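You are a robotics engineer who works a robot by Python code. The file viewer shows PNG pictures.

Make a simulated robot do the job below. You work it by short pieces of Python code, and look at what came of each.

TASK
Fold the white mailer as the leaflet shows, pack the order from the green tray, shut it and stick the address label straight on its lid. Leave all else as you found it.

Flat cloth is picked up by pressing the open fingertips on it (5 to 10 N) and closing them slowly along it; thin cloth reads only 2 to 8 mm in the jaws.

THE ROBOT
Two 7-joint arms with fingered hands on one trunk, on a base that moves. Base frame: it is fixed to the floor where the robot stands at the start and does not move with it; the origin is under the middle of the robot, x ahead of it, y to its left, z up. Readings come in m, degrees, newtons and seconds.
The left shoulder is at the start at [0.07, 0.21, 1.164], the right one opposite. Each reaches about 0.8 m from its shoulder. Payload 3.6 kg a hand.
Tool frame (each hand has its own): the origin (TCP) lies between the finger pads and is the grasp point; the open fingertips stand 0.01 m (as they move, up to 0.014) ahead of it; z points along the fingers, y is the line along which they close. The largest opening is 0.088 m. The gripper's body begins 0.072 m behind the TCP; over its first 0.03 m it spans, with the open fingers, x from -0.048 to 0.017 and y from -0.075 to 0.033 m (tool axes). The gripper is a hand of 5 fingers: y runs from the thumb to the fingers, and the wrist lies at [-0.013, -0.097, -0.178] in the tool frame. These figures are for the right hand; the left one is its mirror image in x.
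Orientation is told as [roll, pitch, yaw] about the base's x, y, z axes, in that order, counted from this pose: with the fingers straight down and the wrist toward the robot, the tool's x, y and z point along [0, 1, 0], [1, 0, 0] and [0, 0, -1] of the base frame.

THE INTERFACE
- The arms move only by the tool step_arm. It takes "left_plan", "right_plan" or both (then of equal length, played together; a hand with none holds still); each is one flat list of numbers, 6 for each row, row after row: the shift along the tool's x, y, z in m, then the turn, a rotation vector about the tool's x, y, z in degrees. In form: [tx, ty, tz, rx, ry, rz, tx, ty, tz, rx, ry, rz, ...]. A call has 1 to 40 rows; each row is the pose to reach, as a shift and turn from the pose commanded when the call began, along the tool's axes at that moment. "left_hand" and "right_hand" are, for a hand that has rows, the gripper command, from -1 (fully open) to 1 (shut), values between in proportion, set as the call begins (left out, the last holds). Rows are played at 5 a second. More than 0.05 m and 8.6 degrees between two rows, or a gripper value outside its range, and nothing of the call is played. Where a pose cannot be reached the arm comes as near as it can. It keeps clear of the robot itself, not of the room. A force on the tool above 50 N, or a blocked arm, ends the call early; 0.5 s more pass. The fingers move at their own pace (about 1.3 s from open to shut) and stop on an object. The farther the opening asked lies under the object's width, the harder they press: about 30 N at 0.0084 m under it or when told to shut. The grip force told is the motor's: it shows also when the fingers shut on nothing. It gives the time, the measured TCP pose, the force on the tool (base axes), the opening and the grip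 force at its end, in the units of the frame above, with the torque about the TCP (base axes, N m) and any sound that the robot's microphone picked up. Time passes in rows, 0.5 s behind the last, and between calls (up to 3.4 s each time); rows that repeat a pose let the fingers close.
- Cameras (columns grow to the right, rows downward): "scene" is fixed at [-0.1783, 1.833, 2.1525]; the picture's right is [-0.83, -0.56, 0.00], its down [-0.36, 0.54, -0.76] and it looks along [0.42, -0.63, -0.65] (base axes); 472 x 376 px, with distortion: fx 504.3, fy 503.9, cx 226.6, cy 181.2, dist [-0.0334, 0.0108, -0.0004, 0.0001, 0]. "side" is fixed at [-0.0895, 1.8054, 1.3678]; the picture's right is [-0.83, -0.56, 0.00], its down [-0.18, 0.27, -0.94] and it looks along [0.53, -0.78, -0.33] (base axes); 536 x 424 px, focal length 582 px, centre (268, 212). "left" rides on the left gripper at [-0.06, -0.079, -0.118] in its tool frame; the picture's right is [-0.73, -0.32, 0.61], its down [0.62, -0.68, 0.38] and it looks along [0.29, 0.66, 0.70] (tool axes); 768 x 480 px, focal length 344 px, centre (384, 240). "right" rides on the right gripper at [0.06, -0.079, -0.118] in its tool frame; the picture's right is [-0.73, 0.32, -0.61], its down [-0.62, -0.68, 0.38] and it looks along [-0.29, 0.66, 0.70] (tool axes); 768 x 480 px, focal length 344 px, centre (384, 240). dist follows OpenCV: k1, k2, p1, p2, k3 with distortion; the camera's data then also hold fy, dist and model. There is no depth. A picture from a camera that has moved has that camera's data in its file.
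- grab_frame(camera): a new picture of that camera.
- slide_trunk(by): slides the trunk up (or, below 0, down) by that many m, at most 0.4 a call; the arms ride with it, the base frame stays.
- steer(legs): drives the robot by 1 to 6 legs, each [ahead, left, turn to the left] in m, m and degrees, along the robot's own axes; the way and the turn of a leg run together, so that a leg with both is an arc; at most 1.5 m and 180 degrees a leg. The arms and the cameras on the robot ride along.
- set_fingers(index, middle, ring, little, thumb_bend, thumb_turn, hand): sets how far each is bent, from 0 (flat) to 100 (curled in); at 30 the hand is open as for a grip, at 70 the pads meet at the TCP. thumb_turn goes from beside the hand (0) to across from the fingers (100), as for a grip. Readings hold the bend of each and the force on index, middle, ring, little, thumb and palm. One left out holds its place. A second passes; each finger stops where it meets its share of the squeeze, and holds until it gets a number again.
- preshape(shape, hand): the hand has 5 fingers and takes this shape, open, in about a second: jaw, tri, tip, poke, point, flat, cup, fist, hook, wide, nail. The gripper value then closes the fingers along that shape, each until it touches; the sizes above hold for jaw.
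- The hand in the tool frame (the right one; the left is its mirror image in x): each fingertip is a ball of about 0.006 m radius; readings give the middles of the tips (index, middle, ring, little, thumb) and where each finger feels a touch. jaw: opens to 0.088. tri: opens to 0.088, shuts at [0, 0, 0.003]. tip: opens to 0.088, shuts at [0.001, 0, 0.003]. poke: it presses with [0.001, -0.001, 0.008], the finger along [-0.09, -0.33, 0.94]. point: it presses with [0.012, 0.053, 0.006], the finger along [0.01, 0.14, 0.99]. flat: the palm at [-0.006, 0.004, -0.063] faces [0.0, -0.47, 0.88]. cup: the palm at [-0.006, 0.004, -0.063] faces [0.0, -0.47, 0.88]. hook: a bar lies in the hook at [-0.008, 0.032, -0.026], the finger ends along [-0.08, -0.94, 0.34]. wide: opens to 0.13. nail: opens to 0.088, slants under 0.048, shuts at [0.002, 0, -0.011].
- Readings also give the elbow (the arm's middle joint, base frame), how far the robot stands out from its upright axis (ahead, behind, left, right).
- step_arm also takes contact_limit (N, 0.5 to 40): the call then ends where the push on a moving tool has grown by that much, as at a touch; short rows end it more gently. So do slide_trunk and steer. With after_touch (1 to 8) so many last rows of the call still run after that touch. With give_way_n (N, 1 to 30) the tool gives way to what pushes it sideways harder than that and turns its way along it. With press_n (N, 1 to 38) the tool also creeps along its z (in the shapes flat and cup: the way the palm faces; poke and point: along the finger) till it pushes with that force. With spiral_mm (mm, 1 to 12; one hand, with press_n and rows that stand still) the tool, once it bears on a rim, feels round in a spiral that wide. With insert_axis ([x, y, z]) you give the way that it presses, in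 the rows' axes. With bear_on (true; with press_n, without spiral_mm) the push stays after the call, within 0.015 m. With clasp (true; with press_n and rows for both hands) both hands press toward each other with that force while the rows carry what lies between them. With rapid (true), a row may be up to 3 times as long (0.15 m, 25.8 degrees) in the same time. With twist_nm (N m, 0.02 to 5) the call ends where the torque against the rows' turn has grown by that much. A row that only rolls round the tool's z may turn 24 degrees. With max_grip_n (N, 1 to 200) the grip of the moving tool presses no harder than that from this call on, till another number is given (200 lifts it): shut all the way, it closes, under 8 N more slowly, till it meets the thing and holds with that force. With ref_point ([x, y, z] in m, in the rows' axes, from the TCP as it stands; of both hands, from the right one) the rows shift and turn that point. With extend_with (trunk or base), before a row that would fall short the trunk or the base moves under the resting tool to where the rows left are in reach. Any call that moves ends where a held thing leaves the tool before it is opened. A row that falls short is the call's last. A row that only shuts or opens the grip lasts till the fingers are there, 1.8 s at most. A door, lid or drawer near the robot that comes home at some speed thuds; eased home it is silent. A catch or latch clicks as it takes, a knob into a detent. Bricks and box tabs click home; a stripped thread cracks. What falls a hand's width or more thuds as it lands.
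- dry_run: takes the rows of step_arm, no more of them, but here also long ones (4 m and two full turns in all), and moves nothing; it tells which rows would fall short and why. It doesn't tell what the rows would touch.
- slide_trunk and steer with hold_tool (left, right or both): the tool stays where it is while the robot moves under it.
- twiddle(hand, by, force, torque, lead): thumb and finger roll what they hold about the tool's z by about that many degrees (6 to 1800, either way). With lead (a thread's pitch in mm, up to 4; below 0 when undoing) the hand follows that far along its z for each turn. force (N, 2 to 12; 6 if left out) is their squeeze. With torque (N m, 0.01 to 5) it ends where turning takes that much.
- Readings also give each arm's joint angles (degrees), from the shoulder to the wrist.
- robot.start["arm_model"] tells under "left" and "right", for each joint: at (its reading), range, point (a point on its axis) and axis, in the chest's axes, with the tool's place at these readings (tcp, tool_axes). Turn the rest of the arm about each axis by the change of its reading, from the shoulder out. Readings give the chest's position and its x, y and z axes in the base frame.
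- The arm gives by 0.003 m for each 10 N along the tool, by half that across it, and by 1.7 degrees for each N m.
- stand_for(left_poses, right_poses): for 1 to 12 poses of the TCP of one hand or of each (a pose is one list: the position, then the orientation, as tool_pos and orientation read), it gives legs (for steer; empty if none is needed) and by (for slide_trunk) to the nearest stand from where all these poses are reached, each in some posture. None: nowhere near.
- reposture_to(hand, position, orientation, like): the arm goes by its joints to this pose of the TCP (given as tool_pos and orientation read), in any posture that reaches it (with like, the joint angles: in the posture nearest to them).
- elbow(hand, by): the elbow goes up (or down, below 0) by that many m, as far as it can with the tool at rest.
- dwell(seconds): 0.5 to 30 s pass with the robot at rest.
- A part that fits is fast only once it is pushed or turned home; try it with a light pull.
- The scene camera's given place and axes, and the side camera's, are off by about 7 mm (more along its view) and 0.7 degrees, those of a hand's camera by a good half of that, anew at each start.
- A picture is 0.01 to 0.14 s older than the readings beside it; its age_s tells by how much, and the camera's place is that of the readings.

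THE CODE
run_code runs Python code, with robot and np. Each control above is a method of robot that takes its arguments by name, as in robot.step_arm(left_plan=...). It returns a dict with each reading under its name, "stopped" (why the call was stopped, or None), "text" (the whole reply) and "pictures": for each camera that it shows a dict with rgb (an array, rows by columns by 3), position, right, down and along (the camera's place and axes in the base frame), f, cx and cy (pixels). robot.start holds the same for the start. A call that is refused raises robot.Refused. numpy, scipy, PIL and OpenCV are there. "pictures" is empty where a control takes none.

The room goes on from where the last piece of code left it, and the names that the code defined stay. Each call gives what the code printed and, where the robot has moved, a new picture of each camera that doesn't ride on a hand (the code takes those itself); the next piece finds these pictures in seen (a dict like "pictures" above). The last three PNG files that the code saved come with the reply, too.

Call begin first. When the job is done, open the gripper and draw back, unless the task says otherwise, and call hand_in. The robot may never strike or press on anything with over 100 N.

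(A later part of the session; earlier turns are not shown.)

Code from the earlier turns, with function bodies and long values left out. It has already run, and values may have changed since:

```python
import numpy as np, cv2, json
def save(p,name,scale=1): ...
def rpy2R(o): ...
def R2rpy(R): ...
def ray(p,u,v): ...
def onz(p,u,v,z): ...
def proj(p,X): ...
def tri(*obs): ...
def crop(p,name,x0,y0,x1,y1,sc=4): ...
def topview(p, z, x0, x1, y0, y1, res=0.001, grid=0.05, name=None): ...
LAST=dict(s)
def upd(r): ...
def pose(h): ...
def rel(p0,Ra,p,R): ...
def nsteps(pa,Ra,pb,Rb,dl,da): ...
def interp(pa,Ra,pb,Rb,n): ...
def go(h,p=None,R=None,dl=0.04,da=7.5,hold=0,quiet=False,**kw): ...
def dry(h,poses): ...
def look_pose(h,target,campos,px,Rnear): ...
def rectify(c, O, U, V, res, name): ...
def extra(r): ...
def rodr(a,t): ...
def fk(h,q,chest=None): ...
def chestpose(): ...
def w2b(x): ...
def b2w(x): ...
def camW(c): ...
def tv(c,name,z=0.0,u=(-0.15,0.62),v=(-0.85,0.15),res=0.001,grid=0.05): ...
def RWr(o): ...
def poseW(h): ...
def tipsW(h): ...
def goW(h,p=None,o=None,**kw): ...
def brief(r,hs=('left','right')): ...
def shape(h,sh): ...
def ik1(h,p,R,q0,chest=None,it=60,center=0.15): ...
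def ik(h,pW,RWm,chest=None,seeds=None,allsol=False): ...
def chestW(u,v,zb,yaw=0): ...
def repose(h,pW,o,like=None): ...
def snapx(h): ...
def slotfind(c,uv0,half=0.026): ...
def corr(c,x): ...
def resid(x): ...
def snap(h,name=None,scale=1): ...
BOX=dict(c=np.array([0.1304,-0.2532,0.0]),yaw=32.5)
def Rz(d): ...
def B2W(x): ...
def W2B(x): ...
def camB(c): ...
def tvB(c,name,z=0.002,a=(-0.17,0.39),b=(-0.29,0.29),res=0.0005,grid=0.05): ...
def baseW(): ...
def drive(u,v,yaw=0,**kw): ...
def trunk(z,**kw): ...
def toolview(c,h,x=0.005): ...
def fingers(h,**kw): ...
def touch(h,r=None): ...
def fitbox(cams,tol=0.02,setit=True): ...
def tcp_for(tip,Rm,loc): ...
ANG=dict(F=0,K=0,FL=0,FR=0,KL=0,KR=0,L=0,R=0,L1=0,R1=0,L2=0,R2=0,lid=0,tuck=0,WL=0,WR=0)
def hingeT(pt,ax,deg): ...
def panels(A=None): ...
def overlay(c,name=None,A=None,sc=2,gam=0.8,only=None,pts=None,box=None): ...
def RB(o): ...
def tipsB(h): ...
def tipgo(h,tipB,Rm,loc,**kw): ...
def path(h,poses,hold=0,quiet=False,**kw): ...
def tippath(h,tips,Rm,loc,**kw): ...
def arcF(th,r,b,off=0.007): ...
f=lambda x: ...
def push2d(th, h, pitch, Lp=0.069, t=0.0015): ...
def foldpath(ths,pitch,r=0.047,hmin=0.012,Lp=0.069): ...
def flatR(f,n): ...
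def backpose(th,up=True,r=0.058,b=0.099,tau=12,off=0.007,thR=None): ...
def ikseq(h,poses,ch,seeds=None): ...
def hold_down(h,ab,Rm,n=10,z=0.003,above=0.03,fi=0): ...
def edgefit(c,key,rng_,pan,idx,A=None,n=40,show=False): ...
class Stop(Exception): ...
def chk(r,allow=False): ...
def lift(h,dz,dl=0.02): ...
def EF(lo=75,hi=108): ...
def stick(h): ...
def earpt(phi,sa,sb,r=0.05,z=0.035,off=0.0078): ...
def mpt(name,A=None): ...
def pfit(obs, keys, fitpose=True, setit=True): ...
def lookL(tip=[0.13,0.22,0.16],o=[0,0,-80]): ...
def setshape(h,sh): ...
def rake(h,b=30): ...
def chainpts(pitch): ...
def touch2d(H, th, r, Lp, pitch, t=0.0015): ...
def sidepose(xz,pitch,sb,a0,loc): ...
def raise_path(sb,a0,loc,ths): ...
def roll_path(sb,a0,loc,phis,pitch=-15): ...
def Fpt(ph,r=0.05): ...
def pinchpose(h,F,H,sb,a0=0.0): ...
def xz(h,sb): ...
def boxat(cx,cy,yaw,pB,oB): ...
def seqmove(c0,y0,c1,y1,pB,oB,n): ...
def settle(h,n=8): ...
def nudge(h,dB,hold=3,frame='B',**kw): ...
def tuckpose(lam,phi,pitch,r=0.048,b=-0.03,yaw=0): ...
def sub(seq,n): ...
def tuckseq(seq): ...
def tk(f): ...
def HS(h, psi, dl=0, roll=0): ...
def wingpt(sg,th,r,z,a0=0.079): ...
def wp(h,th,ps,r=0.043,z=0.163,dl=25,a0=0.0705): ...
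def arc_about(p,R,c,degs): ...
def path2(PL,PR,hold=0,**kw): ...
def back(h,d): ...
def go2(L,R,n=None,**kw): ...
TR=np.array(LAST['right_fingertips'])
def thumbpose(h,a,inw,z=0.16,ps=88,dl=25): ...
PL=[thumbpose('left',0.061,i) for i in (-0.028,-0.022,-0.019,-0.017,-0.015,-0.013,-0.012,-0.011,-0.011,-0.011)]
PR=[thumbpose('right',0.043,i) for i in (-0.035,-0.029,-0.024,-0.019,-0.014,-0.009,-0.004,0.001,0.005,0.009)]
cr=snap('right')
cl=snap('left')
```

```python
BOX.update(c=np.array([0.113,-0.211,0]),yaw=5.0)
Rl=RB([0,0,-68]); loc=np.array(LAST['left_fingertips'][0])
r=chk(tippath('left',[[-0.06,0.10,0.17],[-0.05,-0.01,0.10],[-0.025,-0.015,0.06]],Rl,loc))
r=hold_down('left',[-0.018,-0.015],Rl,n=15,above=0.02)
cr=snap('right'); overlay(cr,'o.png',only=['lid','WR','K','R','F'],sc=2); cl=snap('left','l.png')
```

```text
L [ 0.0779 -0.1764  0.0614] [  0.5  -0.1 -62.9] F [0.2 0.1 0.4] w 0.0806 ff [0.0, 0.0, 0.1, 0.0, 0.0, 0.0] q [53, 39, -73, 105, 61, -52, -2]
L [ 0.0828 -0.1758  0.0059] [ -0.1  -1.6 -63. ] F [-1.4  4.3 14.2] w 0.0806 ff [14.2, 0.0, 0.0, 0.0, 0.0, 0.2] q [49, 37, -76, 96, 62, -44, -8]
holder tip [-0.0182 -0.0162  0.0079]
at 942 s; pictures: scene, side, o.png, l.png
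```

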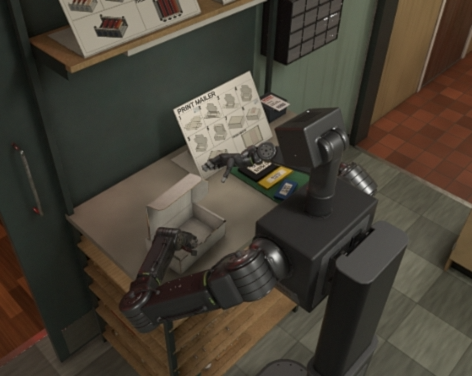

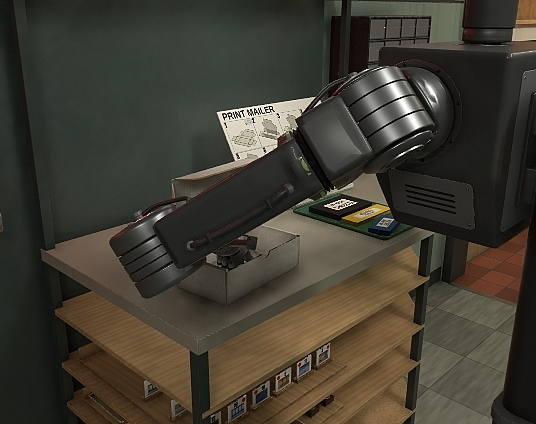

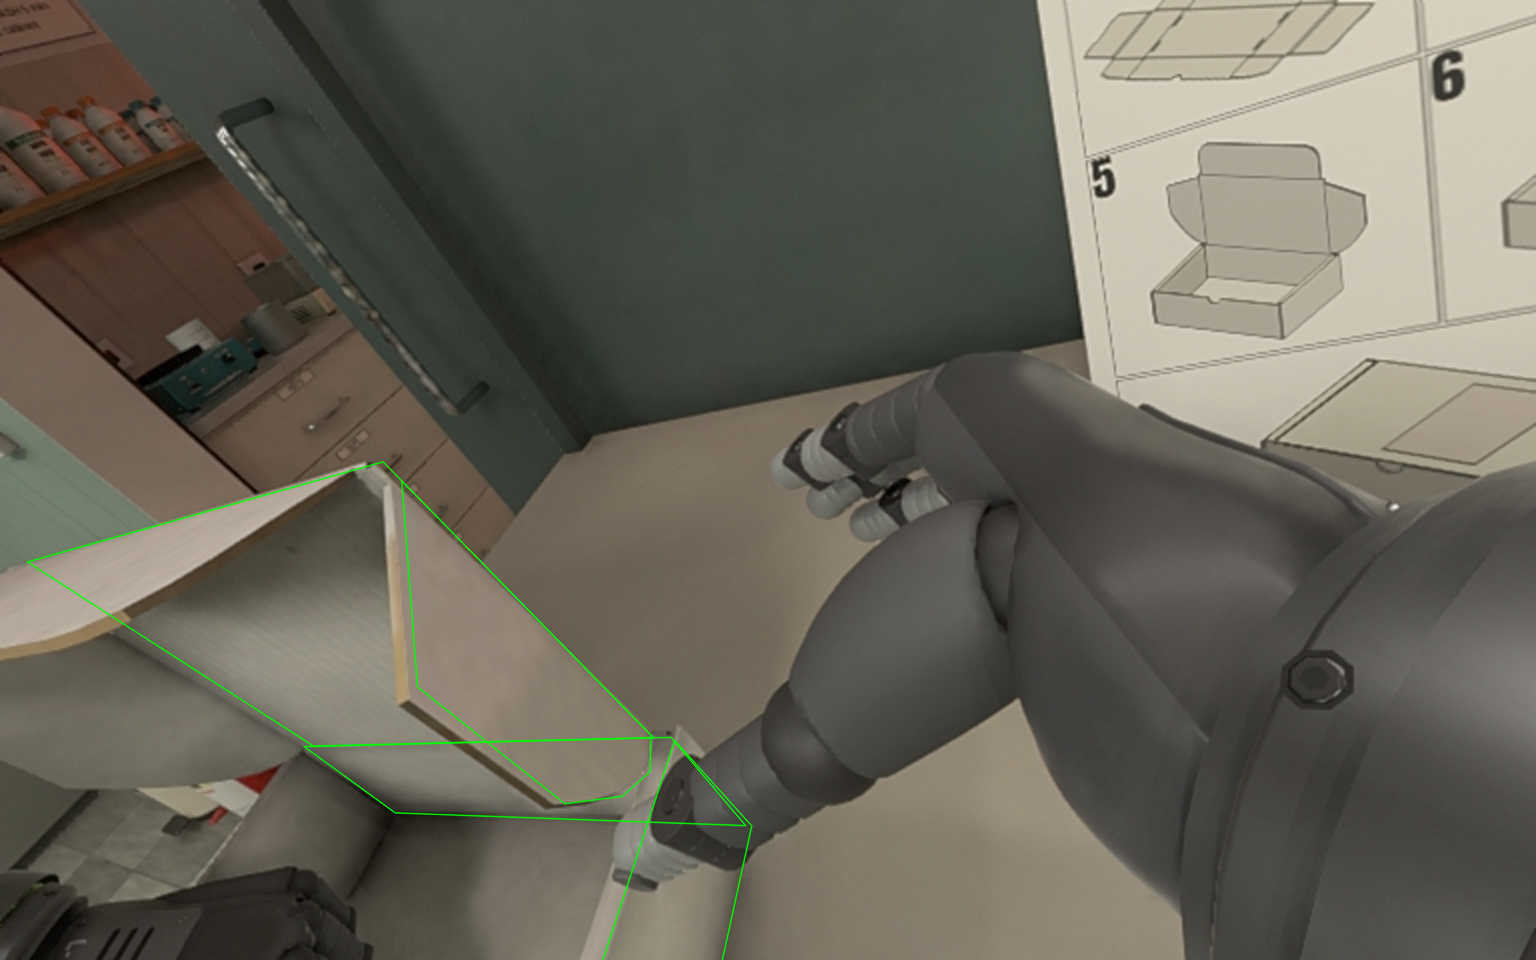

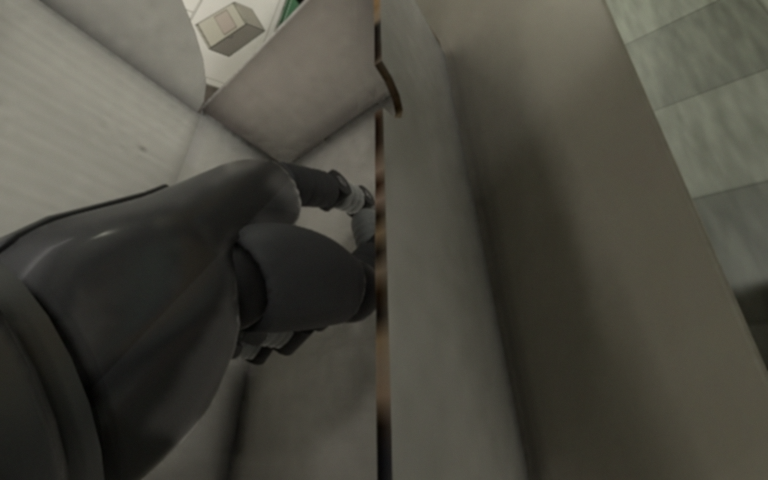

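```python
OR=[(cr,('lid',1),(368,466),2),(cr,('WR',4),(402,703),2),(cr,('WR',3),(552,808),2),(cr,('WR',5),(389,487),2),(cr,('K',1),(671,735),2),(cr,('lid',3),(303,749),2)]
pfit(OR,['lid','WR'])
def creaseA(z=0.16):
    X=panels()['lid'][1]; return X[0][0]+(X[1][0]-X[0][0])*(z-X[0][2])/(X[1][2]-X[0][2])
ac=creaseA(); print(ac)
r=goW('right',hold=6,right_hand=0.285,quiet=True); settle('right')
r=chk(goW('right',*thumbpose('right',ac-0.032,-0.045),hold=1))
r=path('right',[thumbpose('right',ac-0.032,i) for i in np.arange(-0.038,0.0061,0.004)],hold=2); print(tipsB('right')[[0,1,4]]); brief(r,('left',))
cr=snap('right'); overlay(cr,'o.png',A={'WR':112},only=['lid','WR','K','R','F'],sc=2);
```

```text
pose [ 0.1123 -0.2098] 6.2 {'lid': 4.3, 'WR': 63.0} px [2.1 0.7 0.9 0.7 2.9 1.8]
0.0727647632384743
right [56.0, 56.0, 56.0, 56.0, 55.0, 100.0] [[0.0047, 0.0217, 0.0036], [-0.0092, 0.0223, 0.0029], [-0.0228, 0.0221, -0.0003], [-0.0359, 0.0233, -0.0104], [0.0002, -0.0222, 0.002]]
R [ 0.1917 -0.3547  0.161 ] [64.8 -0.2  4.1] F [-0.3 -0.1  0.2] w 0.0321 ff [0.0, 0.0, 0.0, 0.0, 0.0, 0.0] q [34, 41, -35, 86, 100, -40, 20]
R [ 0.188  -0.3059  0.16  ] [65.3 -0.1  4.1] F [-0.1 -3.3 -0.8] w 0.0311 ff [0.1, 0.0, 0.0, 0.0, 2.2, 0.0] q [36, 38, -40, 89, 91, -35, 30]
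[[ 0.0867 -0.0992  0.1628]
 [ 0.0871 -0.1057  0.1505]
 [ 0.0427 -0.1012  0.1578]]
L [ 0.0818 -0.1777  0.0063] [ -0.2  -1.6 -63. ] F [-1.   2.4 13.6] w 0.0805 ff [13.9, 0.1, 0.0, 0.0, 0.0, 0.0] q [49, 37, -76, 96, 62, -44, -8]
at 953 s; pictures: scene, side, o.png
```

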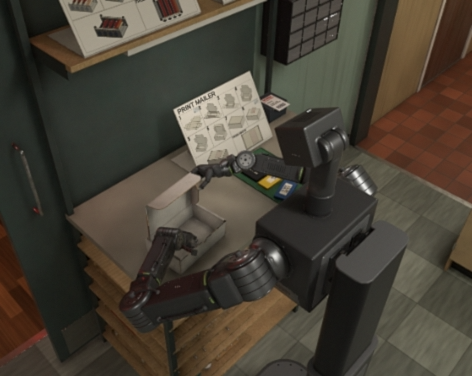

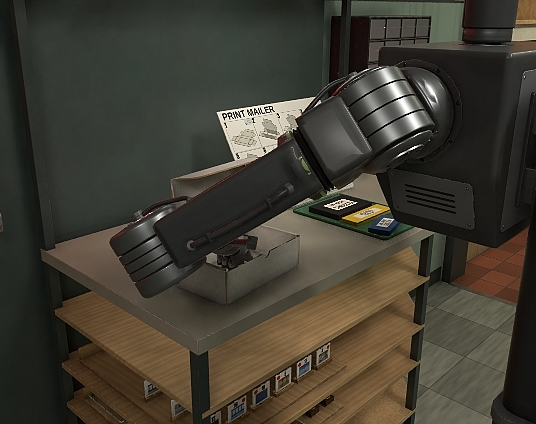

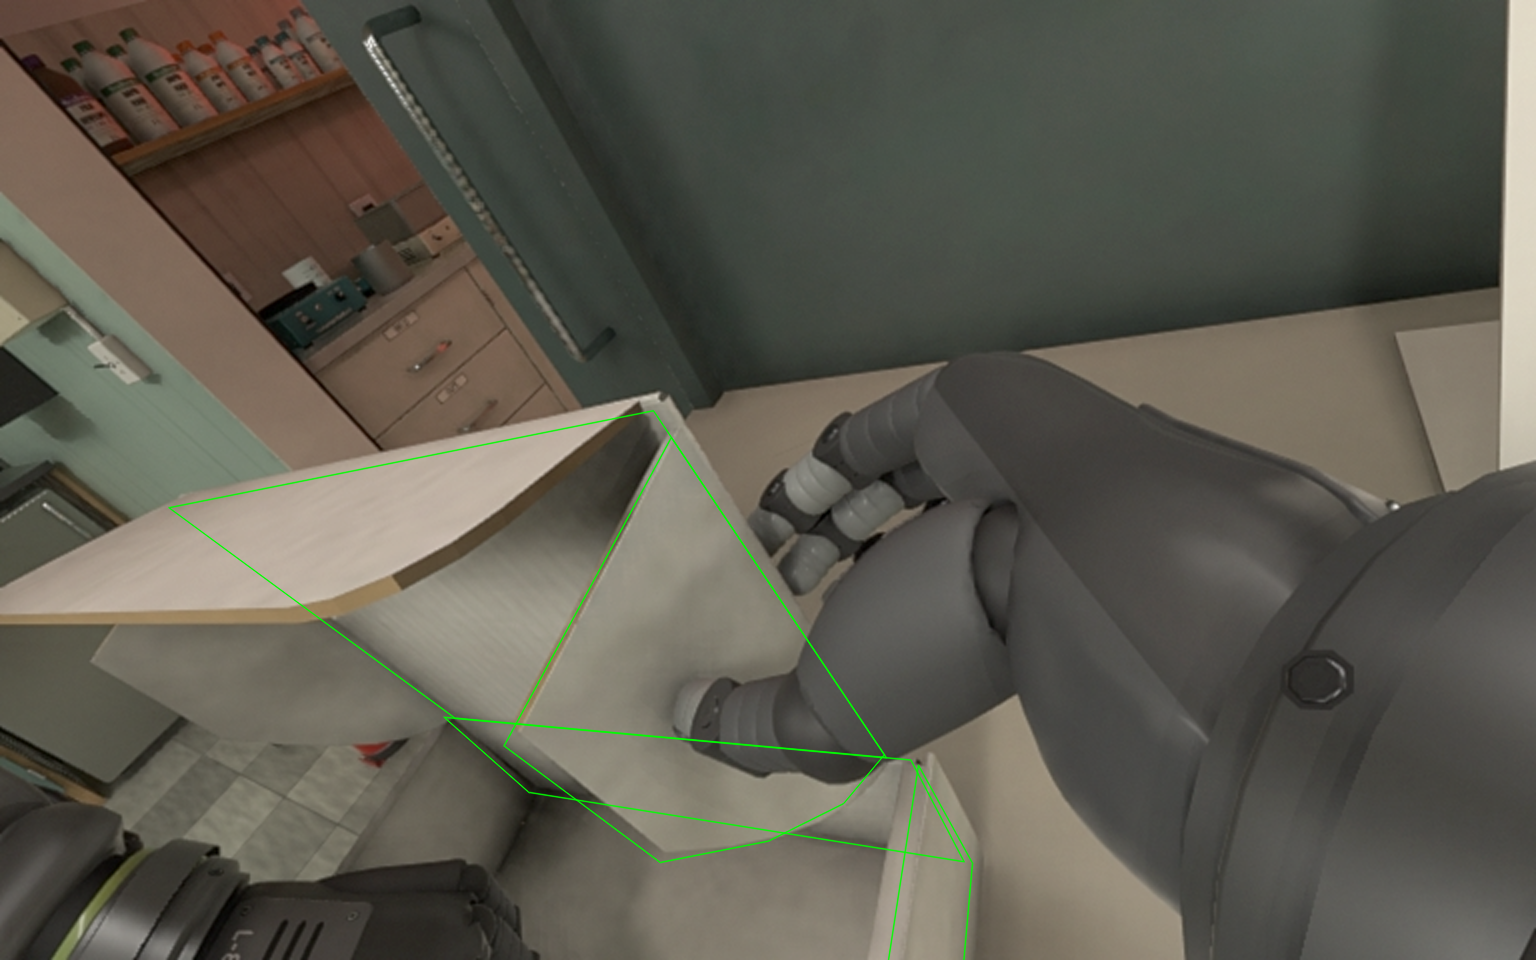

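```python
r=path('right',[thumbpose('right',0.0395,i) for i in (0.008,0.012,0.016,0.019,0.022,0.024)],hold=2); print(tipsB('right')[[0,1,4]]); brief(r,('left',))
cr=snap('right'); overlay(cr,'o.png',A={'WR':133,'lid':1},only=['lid','WR','K','R','F'],sc=2);
```

```text
R [ 0.1811 -0.2865  0.1624] [64.7  0.4  4.2] F [ 1.1 -5.6  0.3] w 0.0286 ff [0.6, 0.5, 0.2, 3.2, 2.5, 0.0] q [36, 37, -42, 92, 86, -34, 36]
[[ 0.0795 -0.0801  0.1651]
 [ 0.0798 -0.0852  0.1528]
 [ 0.039  -0.0813  0.1602]]
L [ 0.082  -0.178   0.0066] [ -0.2  -1.6 -63. ] F [-0.9  2.9 15.1] w 0.0 ff [14.6, 0.0, 0.1, 0.1, 0.0, 0.0] q [49, 37, -76, 96, 62, -44, -8]
at 955 s; pictures: scene, side, o.png
```

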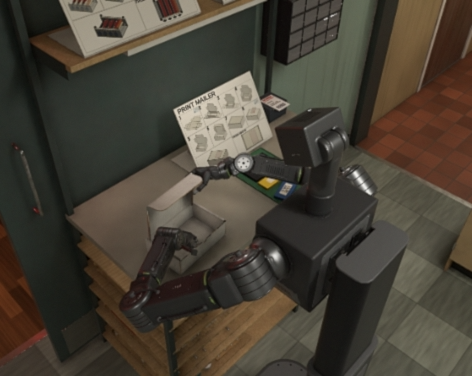

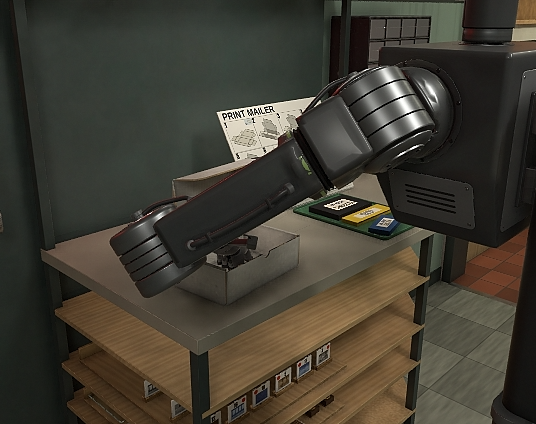

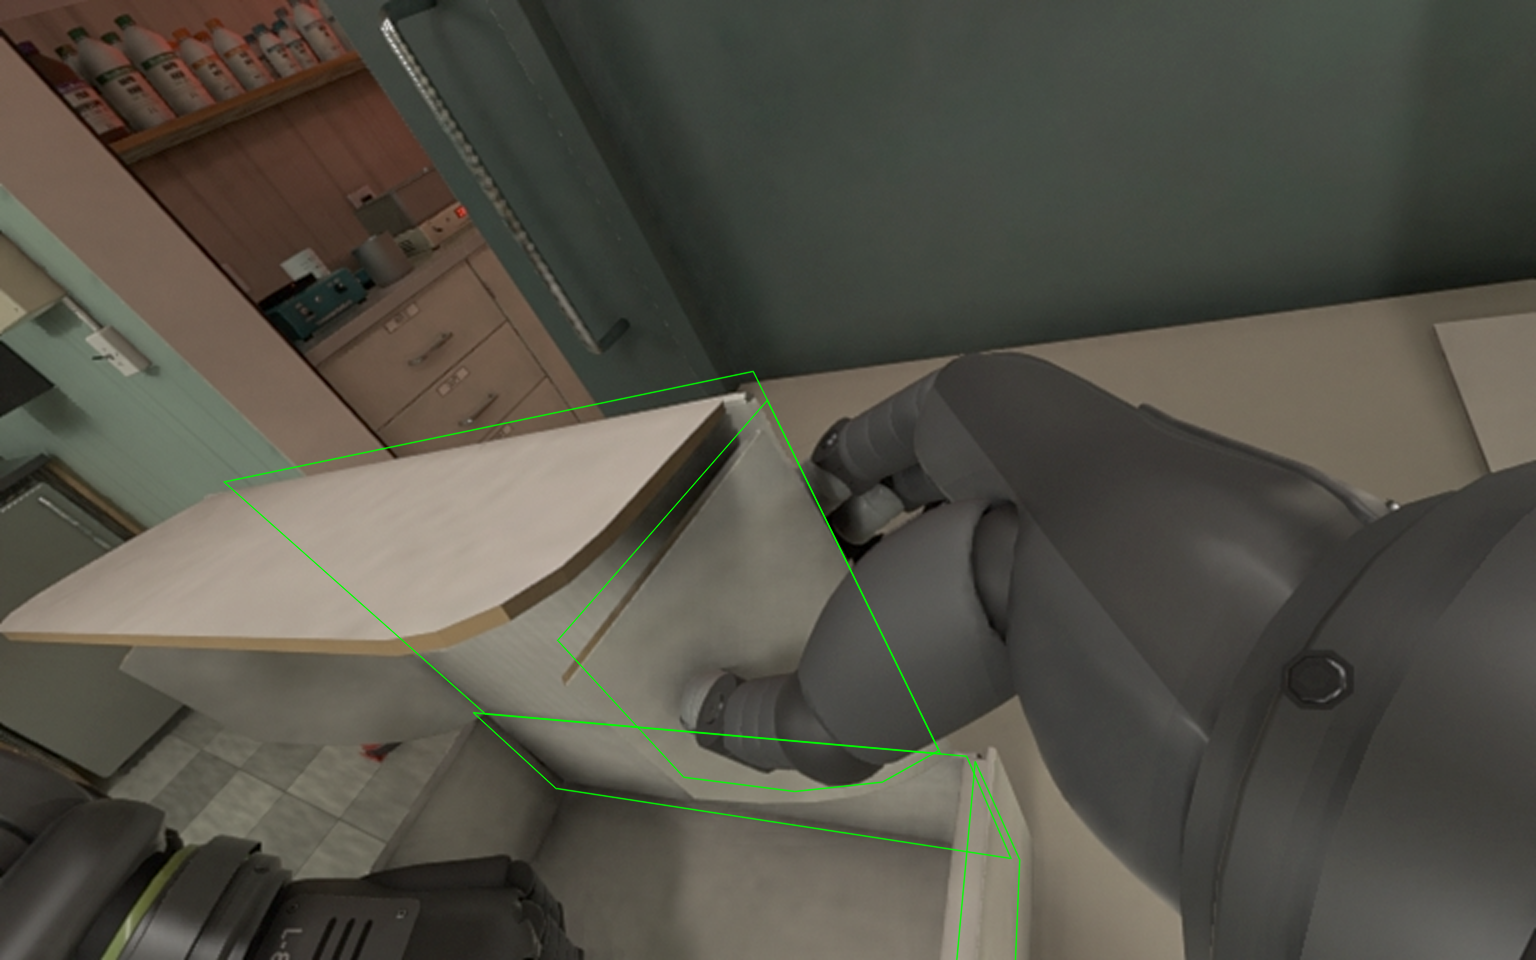

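```python
OR=[(cr,('lid',1),(745,398),2),(cr,('WR',4),(566,682),2),(cr,('WR',3),(695,797),2),(cr,('WR',5),(758,430),2),(cr,('K',1),(980,756),2),(cr,('lid',3),(484,716),2),(cr,('lid',2),(210,496),2)]
pfit(OR,['lid','WR'],setit=False)
r=path('right',[thumbpose('right',0.041,i) for i in (0.015,0.005,-0.005,-0.015,-0.025,-0.035)],hold=2)
cr=snap('right'); overlay(cr,'o.png',A={'WR':92,'lid':3},only=['lid','WR','K','R','F'],sc=2);
```

```text
pose [ 0.1135 -0.2119] 6.1 {'lid': 4.9, 'WR': 132.2} px [2.2 4.2 1.9 4.2 3.1 3.6 2.3]
R [ 0.188  -0.3433  0.1623] [64.9 -0.3  4.3] F [-0.5 -0.5  0.4] w 0.0324 ff [0.0, 0.0, 0.0, 0.0, 0.1, 0.0] q [35, 41, -37, 87, 99, -38, 22]
at 957 s; pictures: scene, side, o.png
```

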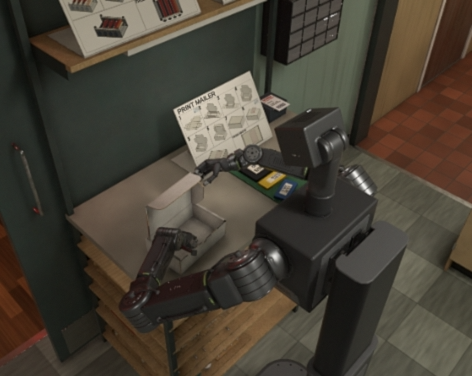

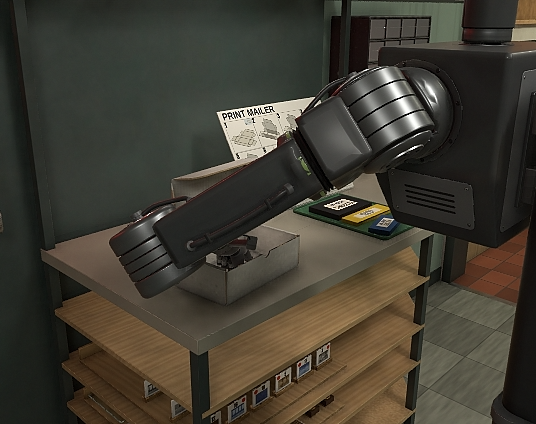

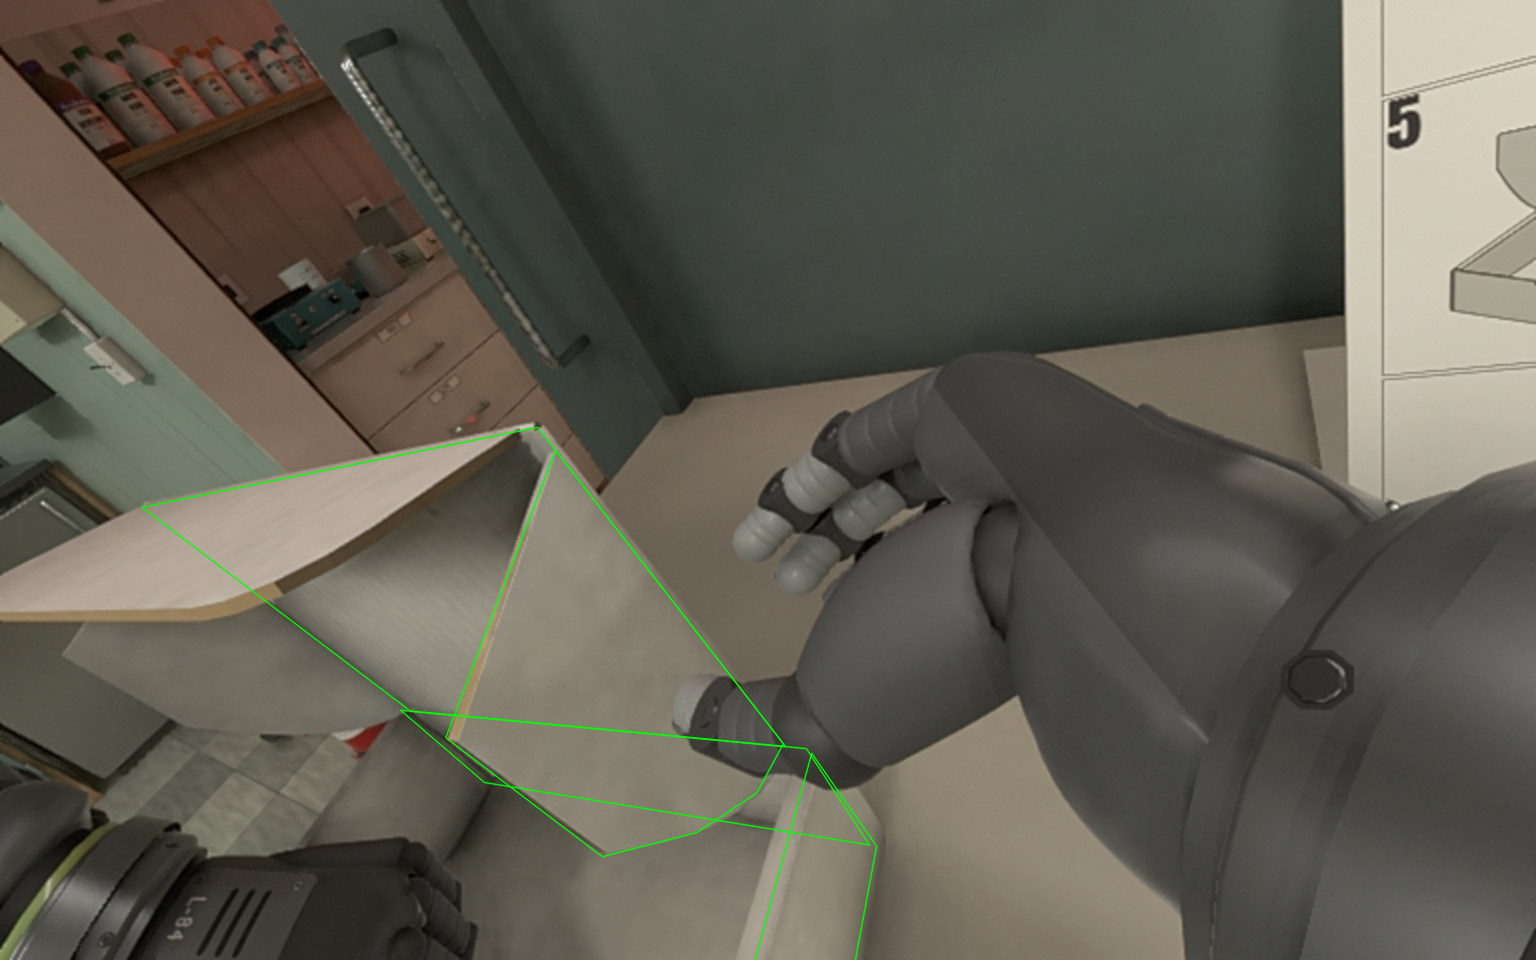

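```python
ANG.update(WR=91,lid=3)
r=path('right',[thumbpose('right',0.042,i) for i in (-0.025,-0.015,-0.005,0.003,0.010,0.016,0.020,0.023,0.025,0.027)],hold=2); print(tipsB('right')[[0,1,4]])
cr=snap('right'); overlay(cr,'o1.png',A={'WR':136,'lid':3},only=['lid','WR','K','R','F'],sc=1.5)
r=path('right',[thumbpose('right',0.041,i) for i in (0.015,0.005,-0.005,-0.015,-0.025,-0.035)],hold=2)
cr=snap('right'); overlay(cr,'o.png',A={'WR':92,'lid':3},only=['lid','WR','K','R','F'],sc=2);
cl=snap('left'); overlay(cl,'l.png',A={'WR':92,'lid':3},only=['lid','WR','K','R'],sc=2);
```

```text
R [ 0.1852 -0.2825  0.161 ] [65.3  0.1  4.2] F [-0.6 -1.4  0.4] w 0.0334 ff [0.4, 0.3, 0.0, 0.1, 2.1, 0.0] q [37, 36, -42, 90, 88, -34, 34]
[[ 0.0866 -0.0761  0.1637]
 [ 0.0868 -0.082   0.1516]
 [ 0.0417 -0.0778  0.1601]]
R [ 0.192  -0.3434  0.1605] [65.  -0.3  4.4] F [-0.2 -0.4 -0.6] w 0.0302 ff [0.0, 0.0, 0.0, 0.0, 0.0, 0.1] q [35, 40, -36, 86, 99, -39, 21]
at 961 s; pictures: scene, side, o1.png, o.png, l.png
```

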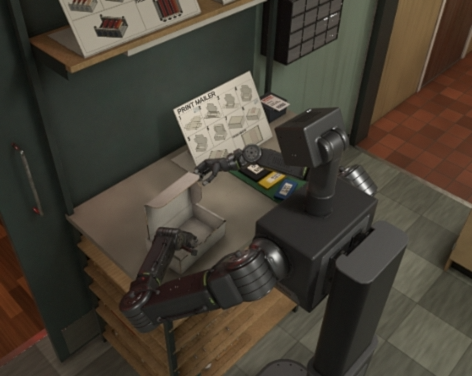

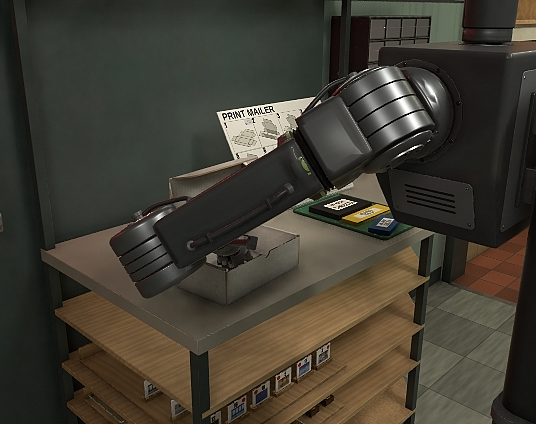

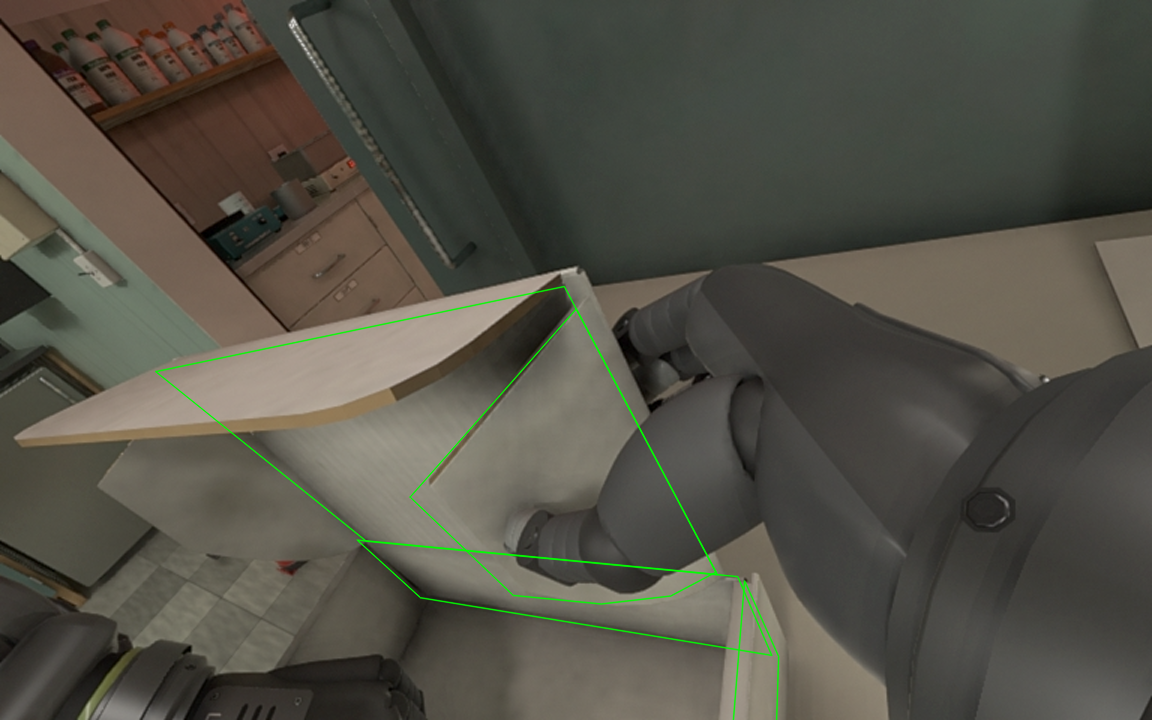

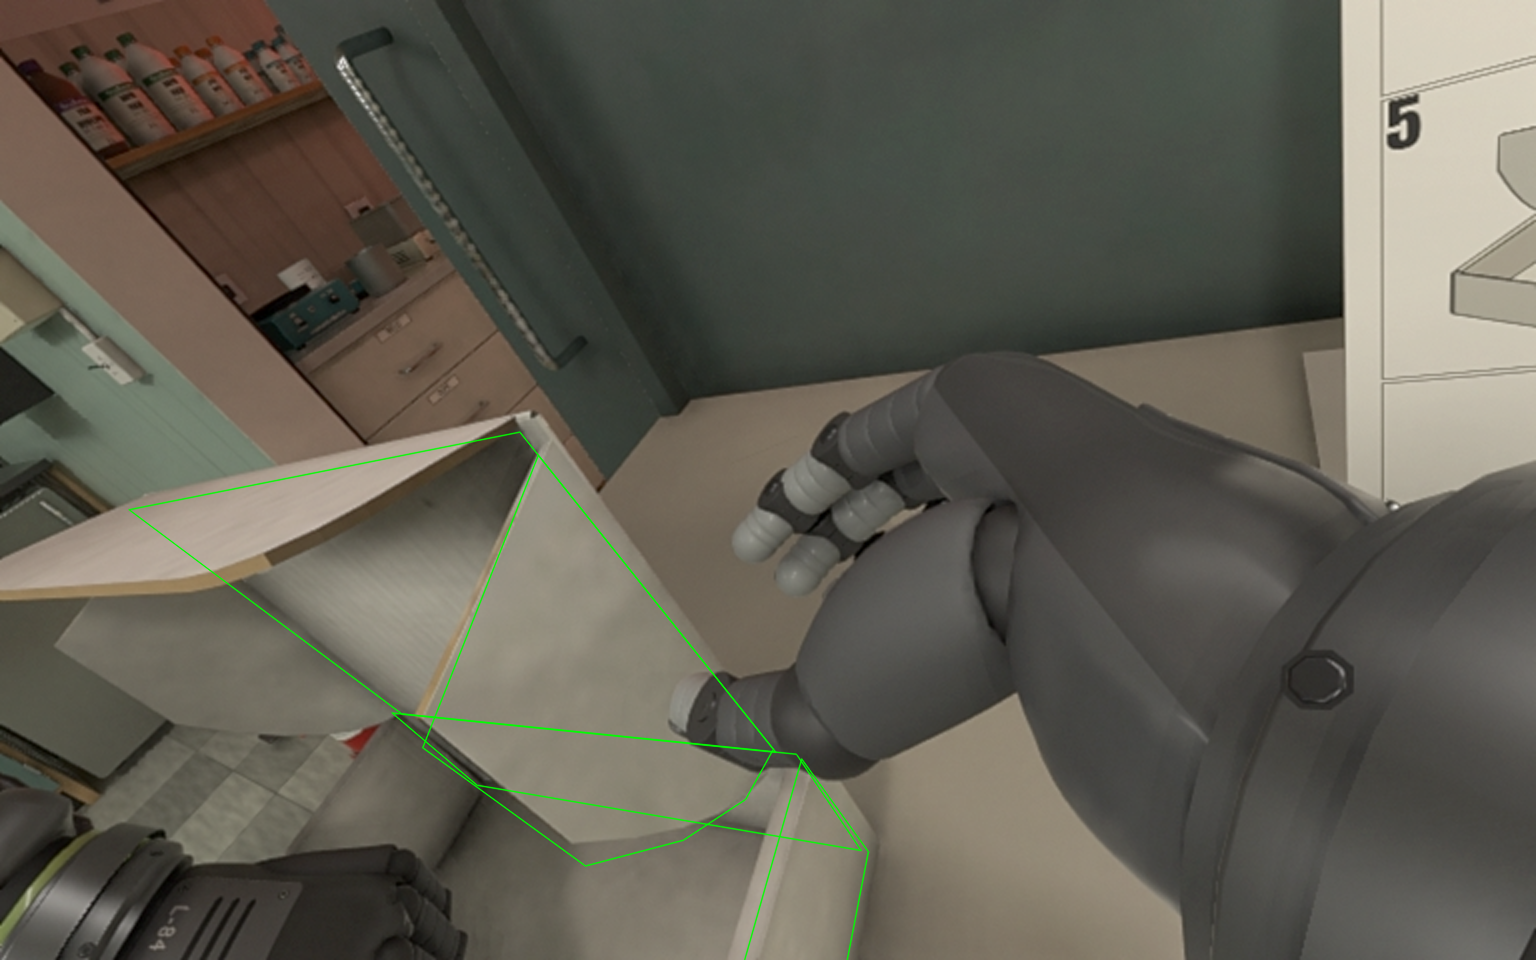

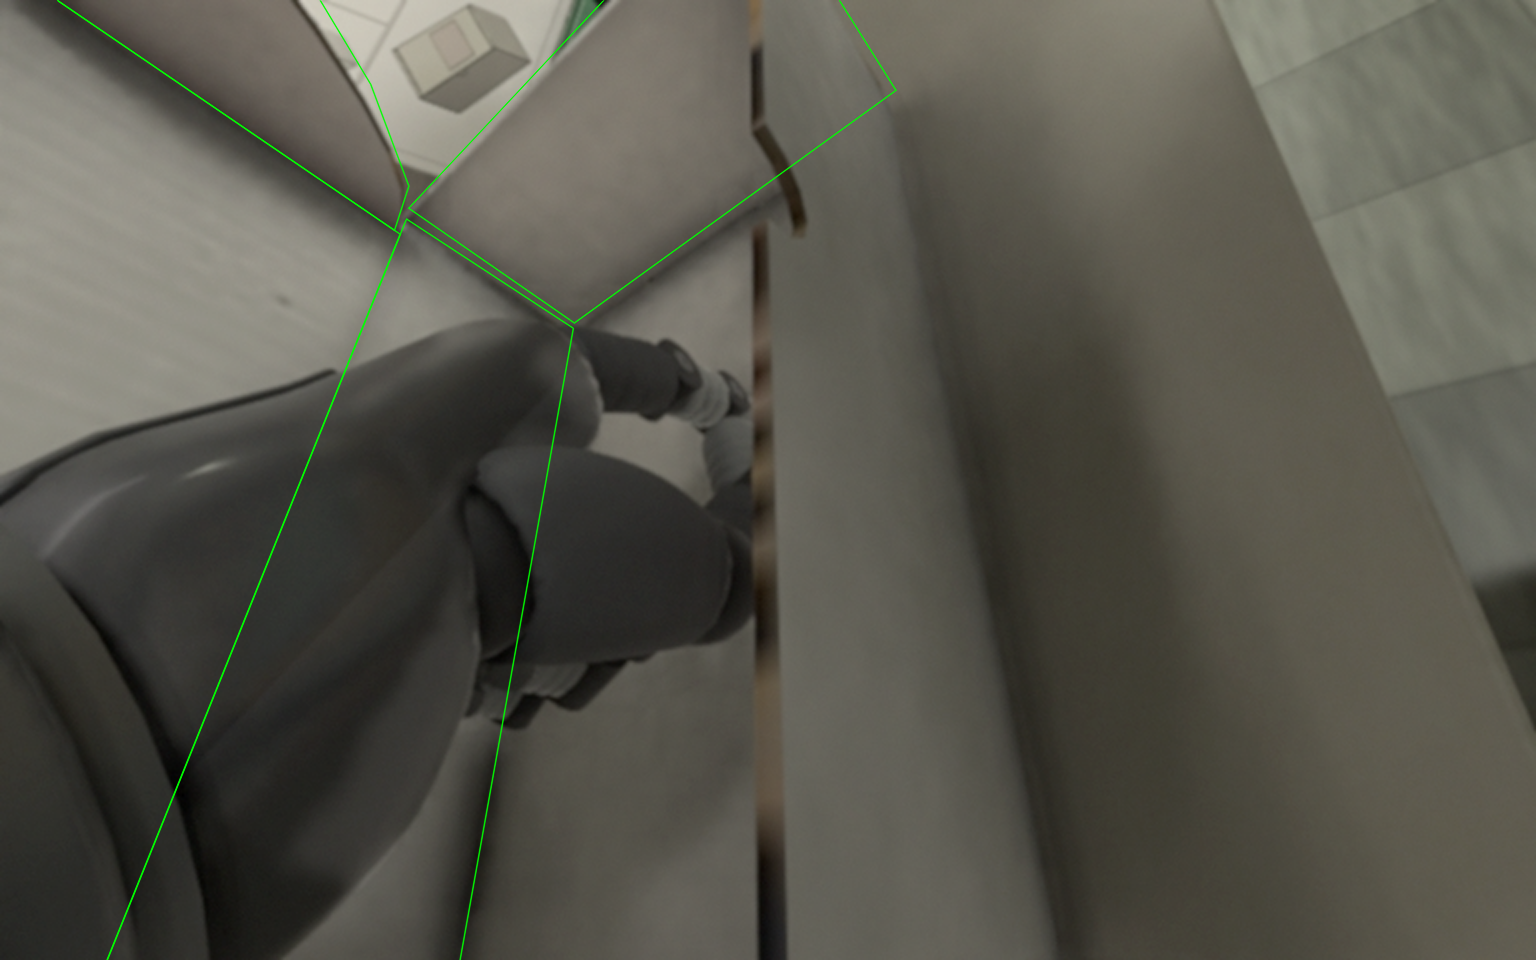

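```python
ANG.update(WR=96,lid=0.5)
r=goW('right',*thumbpose('right',0.02,-0.10,z=0.18),hold=0,quiet=True)
r=goW('right',B2W([-0.03,-0.24,0.22]),RB([0,0,68]))
setshape('right','point')
r=nudge('left',[-0.003,0,0.02],hold=0,dl=0.01,quiet=True)
r=nudge('left',[-0.02,0,0.08],hold=0,dl=0.02,quiet=True)
r=nudge('left',[-0.03,0.12,0.05],hold=0,dl=0.03,quiet=True)
r=goW('left',B2W([0.0,0.25,0.22]),poseW('left')[1])
Rr=RB([0,0,68]); loc=np.array(LAST['right_fingertips'][0])
r=chk(tippath('right',[[-0.06,-0.10,0.17],[-0.05,0.01,0.10],[-0.026,0.015,0.06]],Rr,loc))
r=hold_down('right',[-0.021,0.015],Rr,n=15,above=0.02)
setshape('left','jaw')
r=goW('left',B2W([0.055,0.21,0.16]),HS('left',-88,25),hold=1,left_hand=0.285)
settle('left')
cl=snap('left'); overlay(cl,'l.png',only=['lid','WL','WR','K','L','F'],sc=2);
```

```text
R [ 0.1061 -0.4527  0.2191] [-0.2  0.2 74.1] F [ 0.4 -0.2  0.6] w 0.0302 ff [0.1, 0.0, 0.0, 0.0, 0.0, 0.0] q [66, 60, -58, 98, 103, -73, -41]
right point [29.0, 100.0, 100.0, 100.0, 98.0, 88.0] [[0.0118, 0.0528, -0.0018], [-0.008, -0.0062, -0.048], [-0.0211, -0.0075, -0.0531], [-0.0309, -0.0082, -0.0565], [0.0149, 0.0267, -0.0232]]
L [0.084  0.0405 0.2188] [  0.    0.1 -63. ] F [-0.1 -0.2  0.8] w 0.0805 ff [0.0, 0.0, 0.0, 0.0, 0.0, 0.0] q [61, 70, -56, 107, 101, -67, -32]
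R [ 0.0813 -0.2544  0.056 ] [ 0.   0.  73.8] F [0.3 0.2 0. ] w 0.081 ff [0.0, 0.1, 0.1, 0.0, 0.0, 0.0] q [54, 36, -73, 99, 72, -53, -18]
R [ 0.0872 -0.2508  0.0041] [-0.2 -1.9 74.2] F [-1.5 -5.9 15. ] w 0.0003 ff [14.4, 0.0, 0.1, 0.0, 0.0, 0.1] q [51, 33, -75, 90, 74, -46, -26]
holder tip [-0.0203  0.0155  0.0058]
left jaw [33.0, 30.0, 30.0, 30.0, 33.0, 97.0] [[-0.0049, 0.046, 0.0028], [0.011, 0.0503, 0.0033], [0.0232, 0.051, 0.0004], [0.0351, 0.0484, -0.0154], [0.0002, -0.0499, 0.0012]]
L [0.1414 0.0066 0.1599] [-65.2   0.1   8.1] F [-0.9  0.1  0.1] w 0.0309 ff [0.0, 0.0, 0.0, 0.0, 0.0, 0.0] q [35, 69, -55, 100, 134, -15, 6]
left [56.0, 55.0, 55.0, 56.0, 56.0, 100.0] [[-0.0052, 0.0206, 0.004], [0.0094, 0.022, 0.0032], [0.0227, 0.0233, 0.0007], [0.0353, 0.0235, -0.0094], [0.0004, -0.023, 0.0032]]
at 990 s; pictures: scene, side, l.png
```

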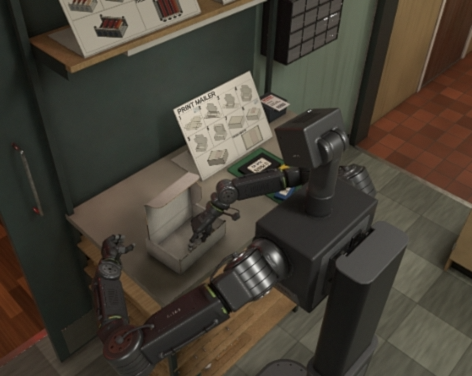

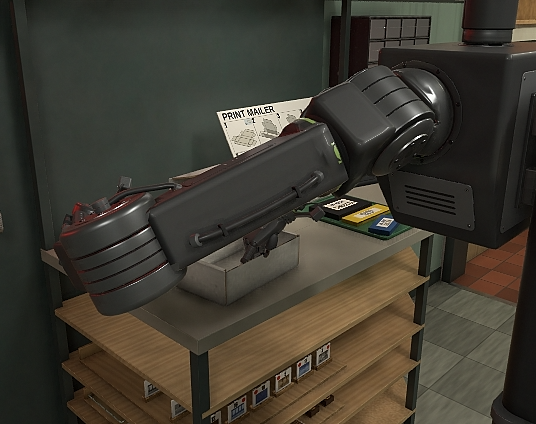

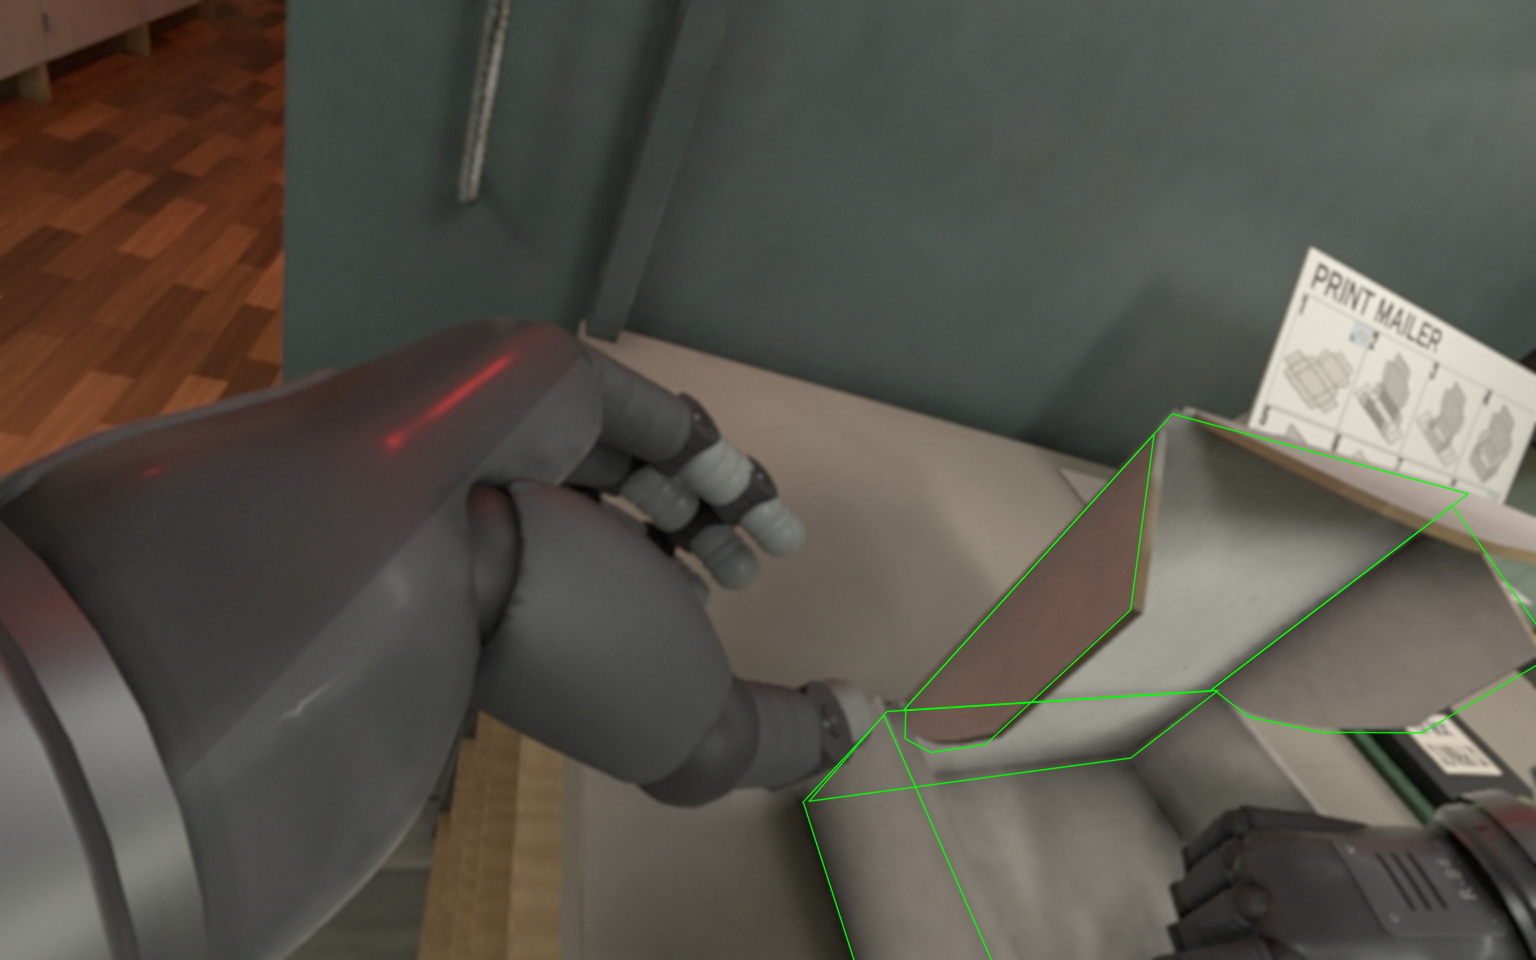

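```python
OL=[(cl,('WL',4),(1139,611),2),(cl,('WL',3),(997,739),2),(cl,('WL',5),(1160,433),2),(cl,('lid',2),(1180,411),2),(cl,[0.074,-0.1075,0.003],(1132,760),2),(cl,('lid',0),(1214,690),2)]
pfit(OL,['lid','WL']); ac=creaseA(); print(ac)
r=upd(robot.elbow(hand='left',by=-0.07)); brief(r,('left',)); print(b2w(r['left_elbow']))
r=chk(goW('left',*thumbpose('left',ac-0.031,-0.052),hold=1))
r=path('left',[thumbpose('left',ac-0.031,i) for i in np.arange(-0.046,0.0061,0.004)],hold=2); print(tipsB('left')[[0,1,3,4]]); brief(r,('right',))
cl=snap('left'); overlay(cl,'l.png',A={'WL':112},only=['lid','WL','K','L','F'],sc=2);
```

```text
pose [ 0.1142 -0.2125] 5.1 {'lid': 1.5, 'WL': 52.5} px [1.2 0.9 0.1 1.4 0.4 0.4]
0.07716350414255285
L [0.1413 0.0062 0.16  ] [-65.2   0.1   8.1] F [ 0.1  0.4 -0.2] w 0.0309 ff [0.0, 0.0, 0.0, 0.1, 0.0, 0.0] q [15, 57, -24, 100, 103, -29, 26]
[-0.2592  0.238   0.2366]
L [ 0.1698 -0.0475  0.1582] [-65.3  -0.2   7.3] F [-0.3  1.  -0.7] w 0.0309 ff [0.0, 0.0, 0.0, 0.0, 0.0, 0.0] q [25, 50, -33, 98, 90, -28, 37]
L [ 0.1736 -0.1042  0.1657] [-64.6   0.1   6.6] F [-0.6  3.4  0.6] w 0.03 ff [0.0, 0.0, 0.0, 0.0, 2.6, 0.1] q [29, 44, -37, 100, 71, -29, 54]
[[0.0896 0.0972 0.1686]
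 [0.0908 0.1042 0.1558]
 [0.0916 0.1267 0.1378]
 [0.0459 0.0992 0.164 ]]
R [ 0.0876 -0.2503  0.0059] [-0.2 -2.1 74.1] F [-1.  -4.  15.1] w 0.0 ff [15.3, 0.0, 0.0, 0.0, 0.0, 0.0] q [51, 33, -75, 90, 73, -46, -26]
at 996 s; pictures: scene, side, l.png
```

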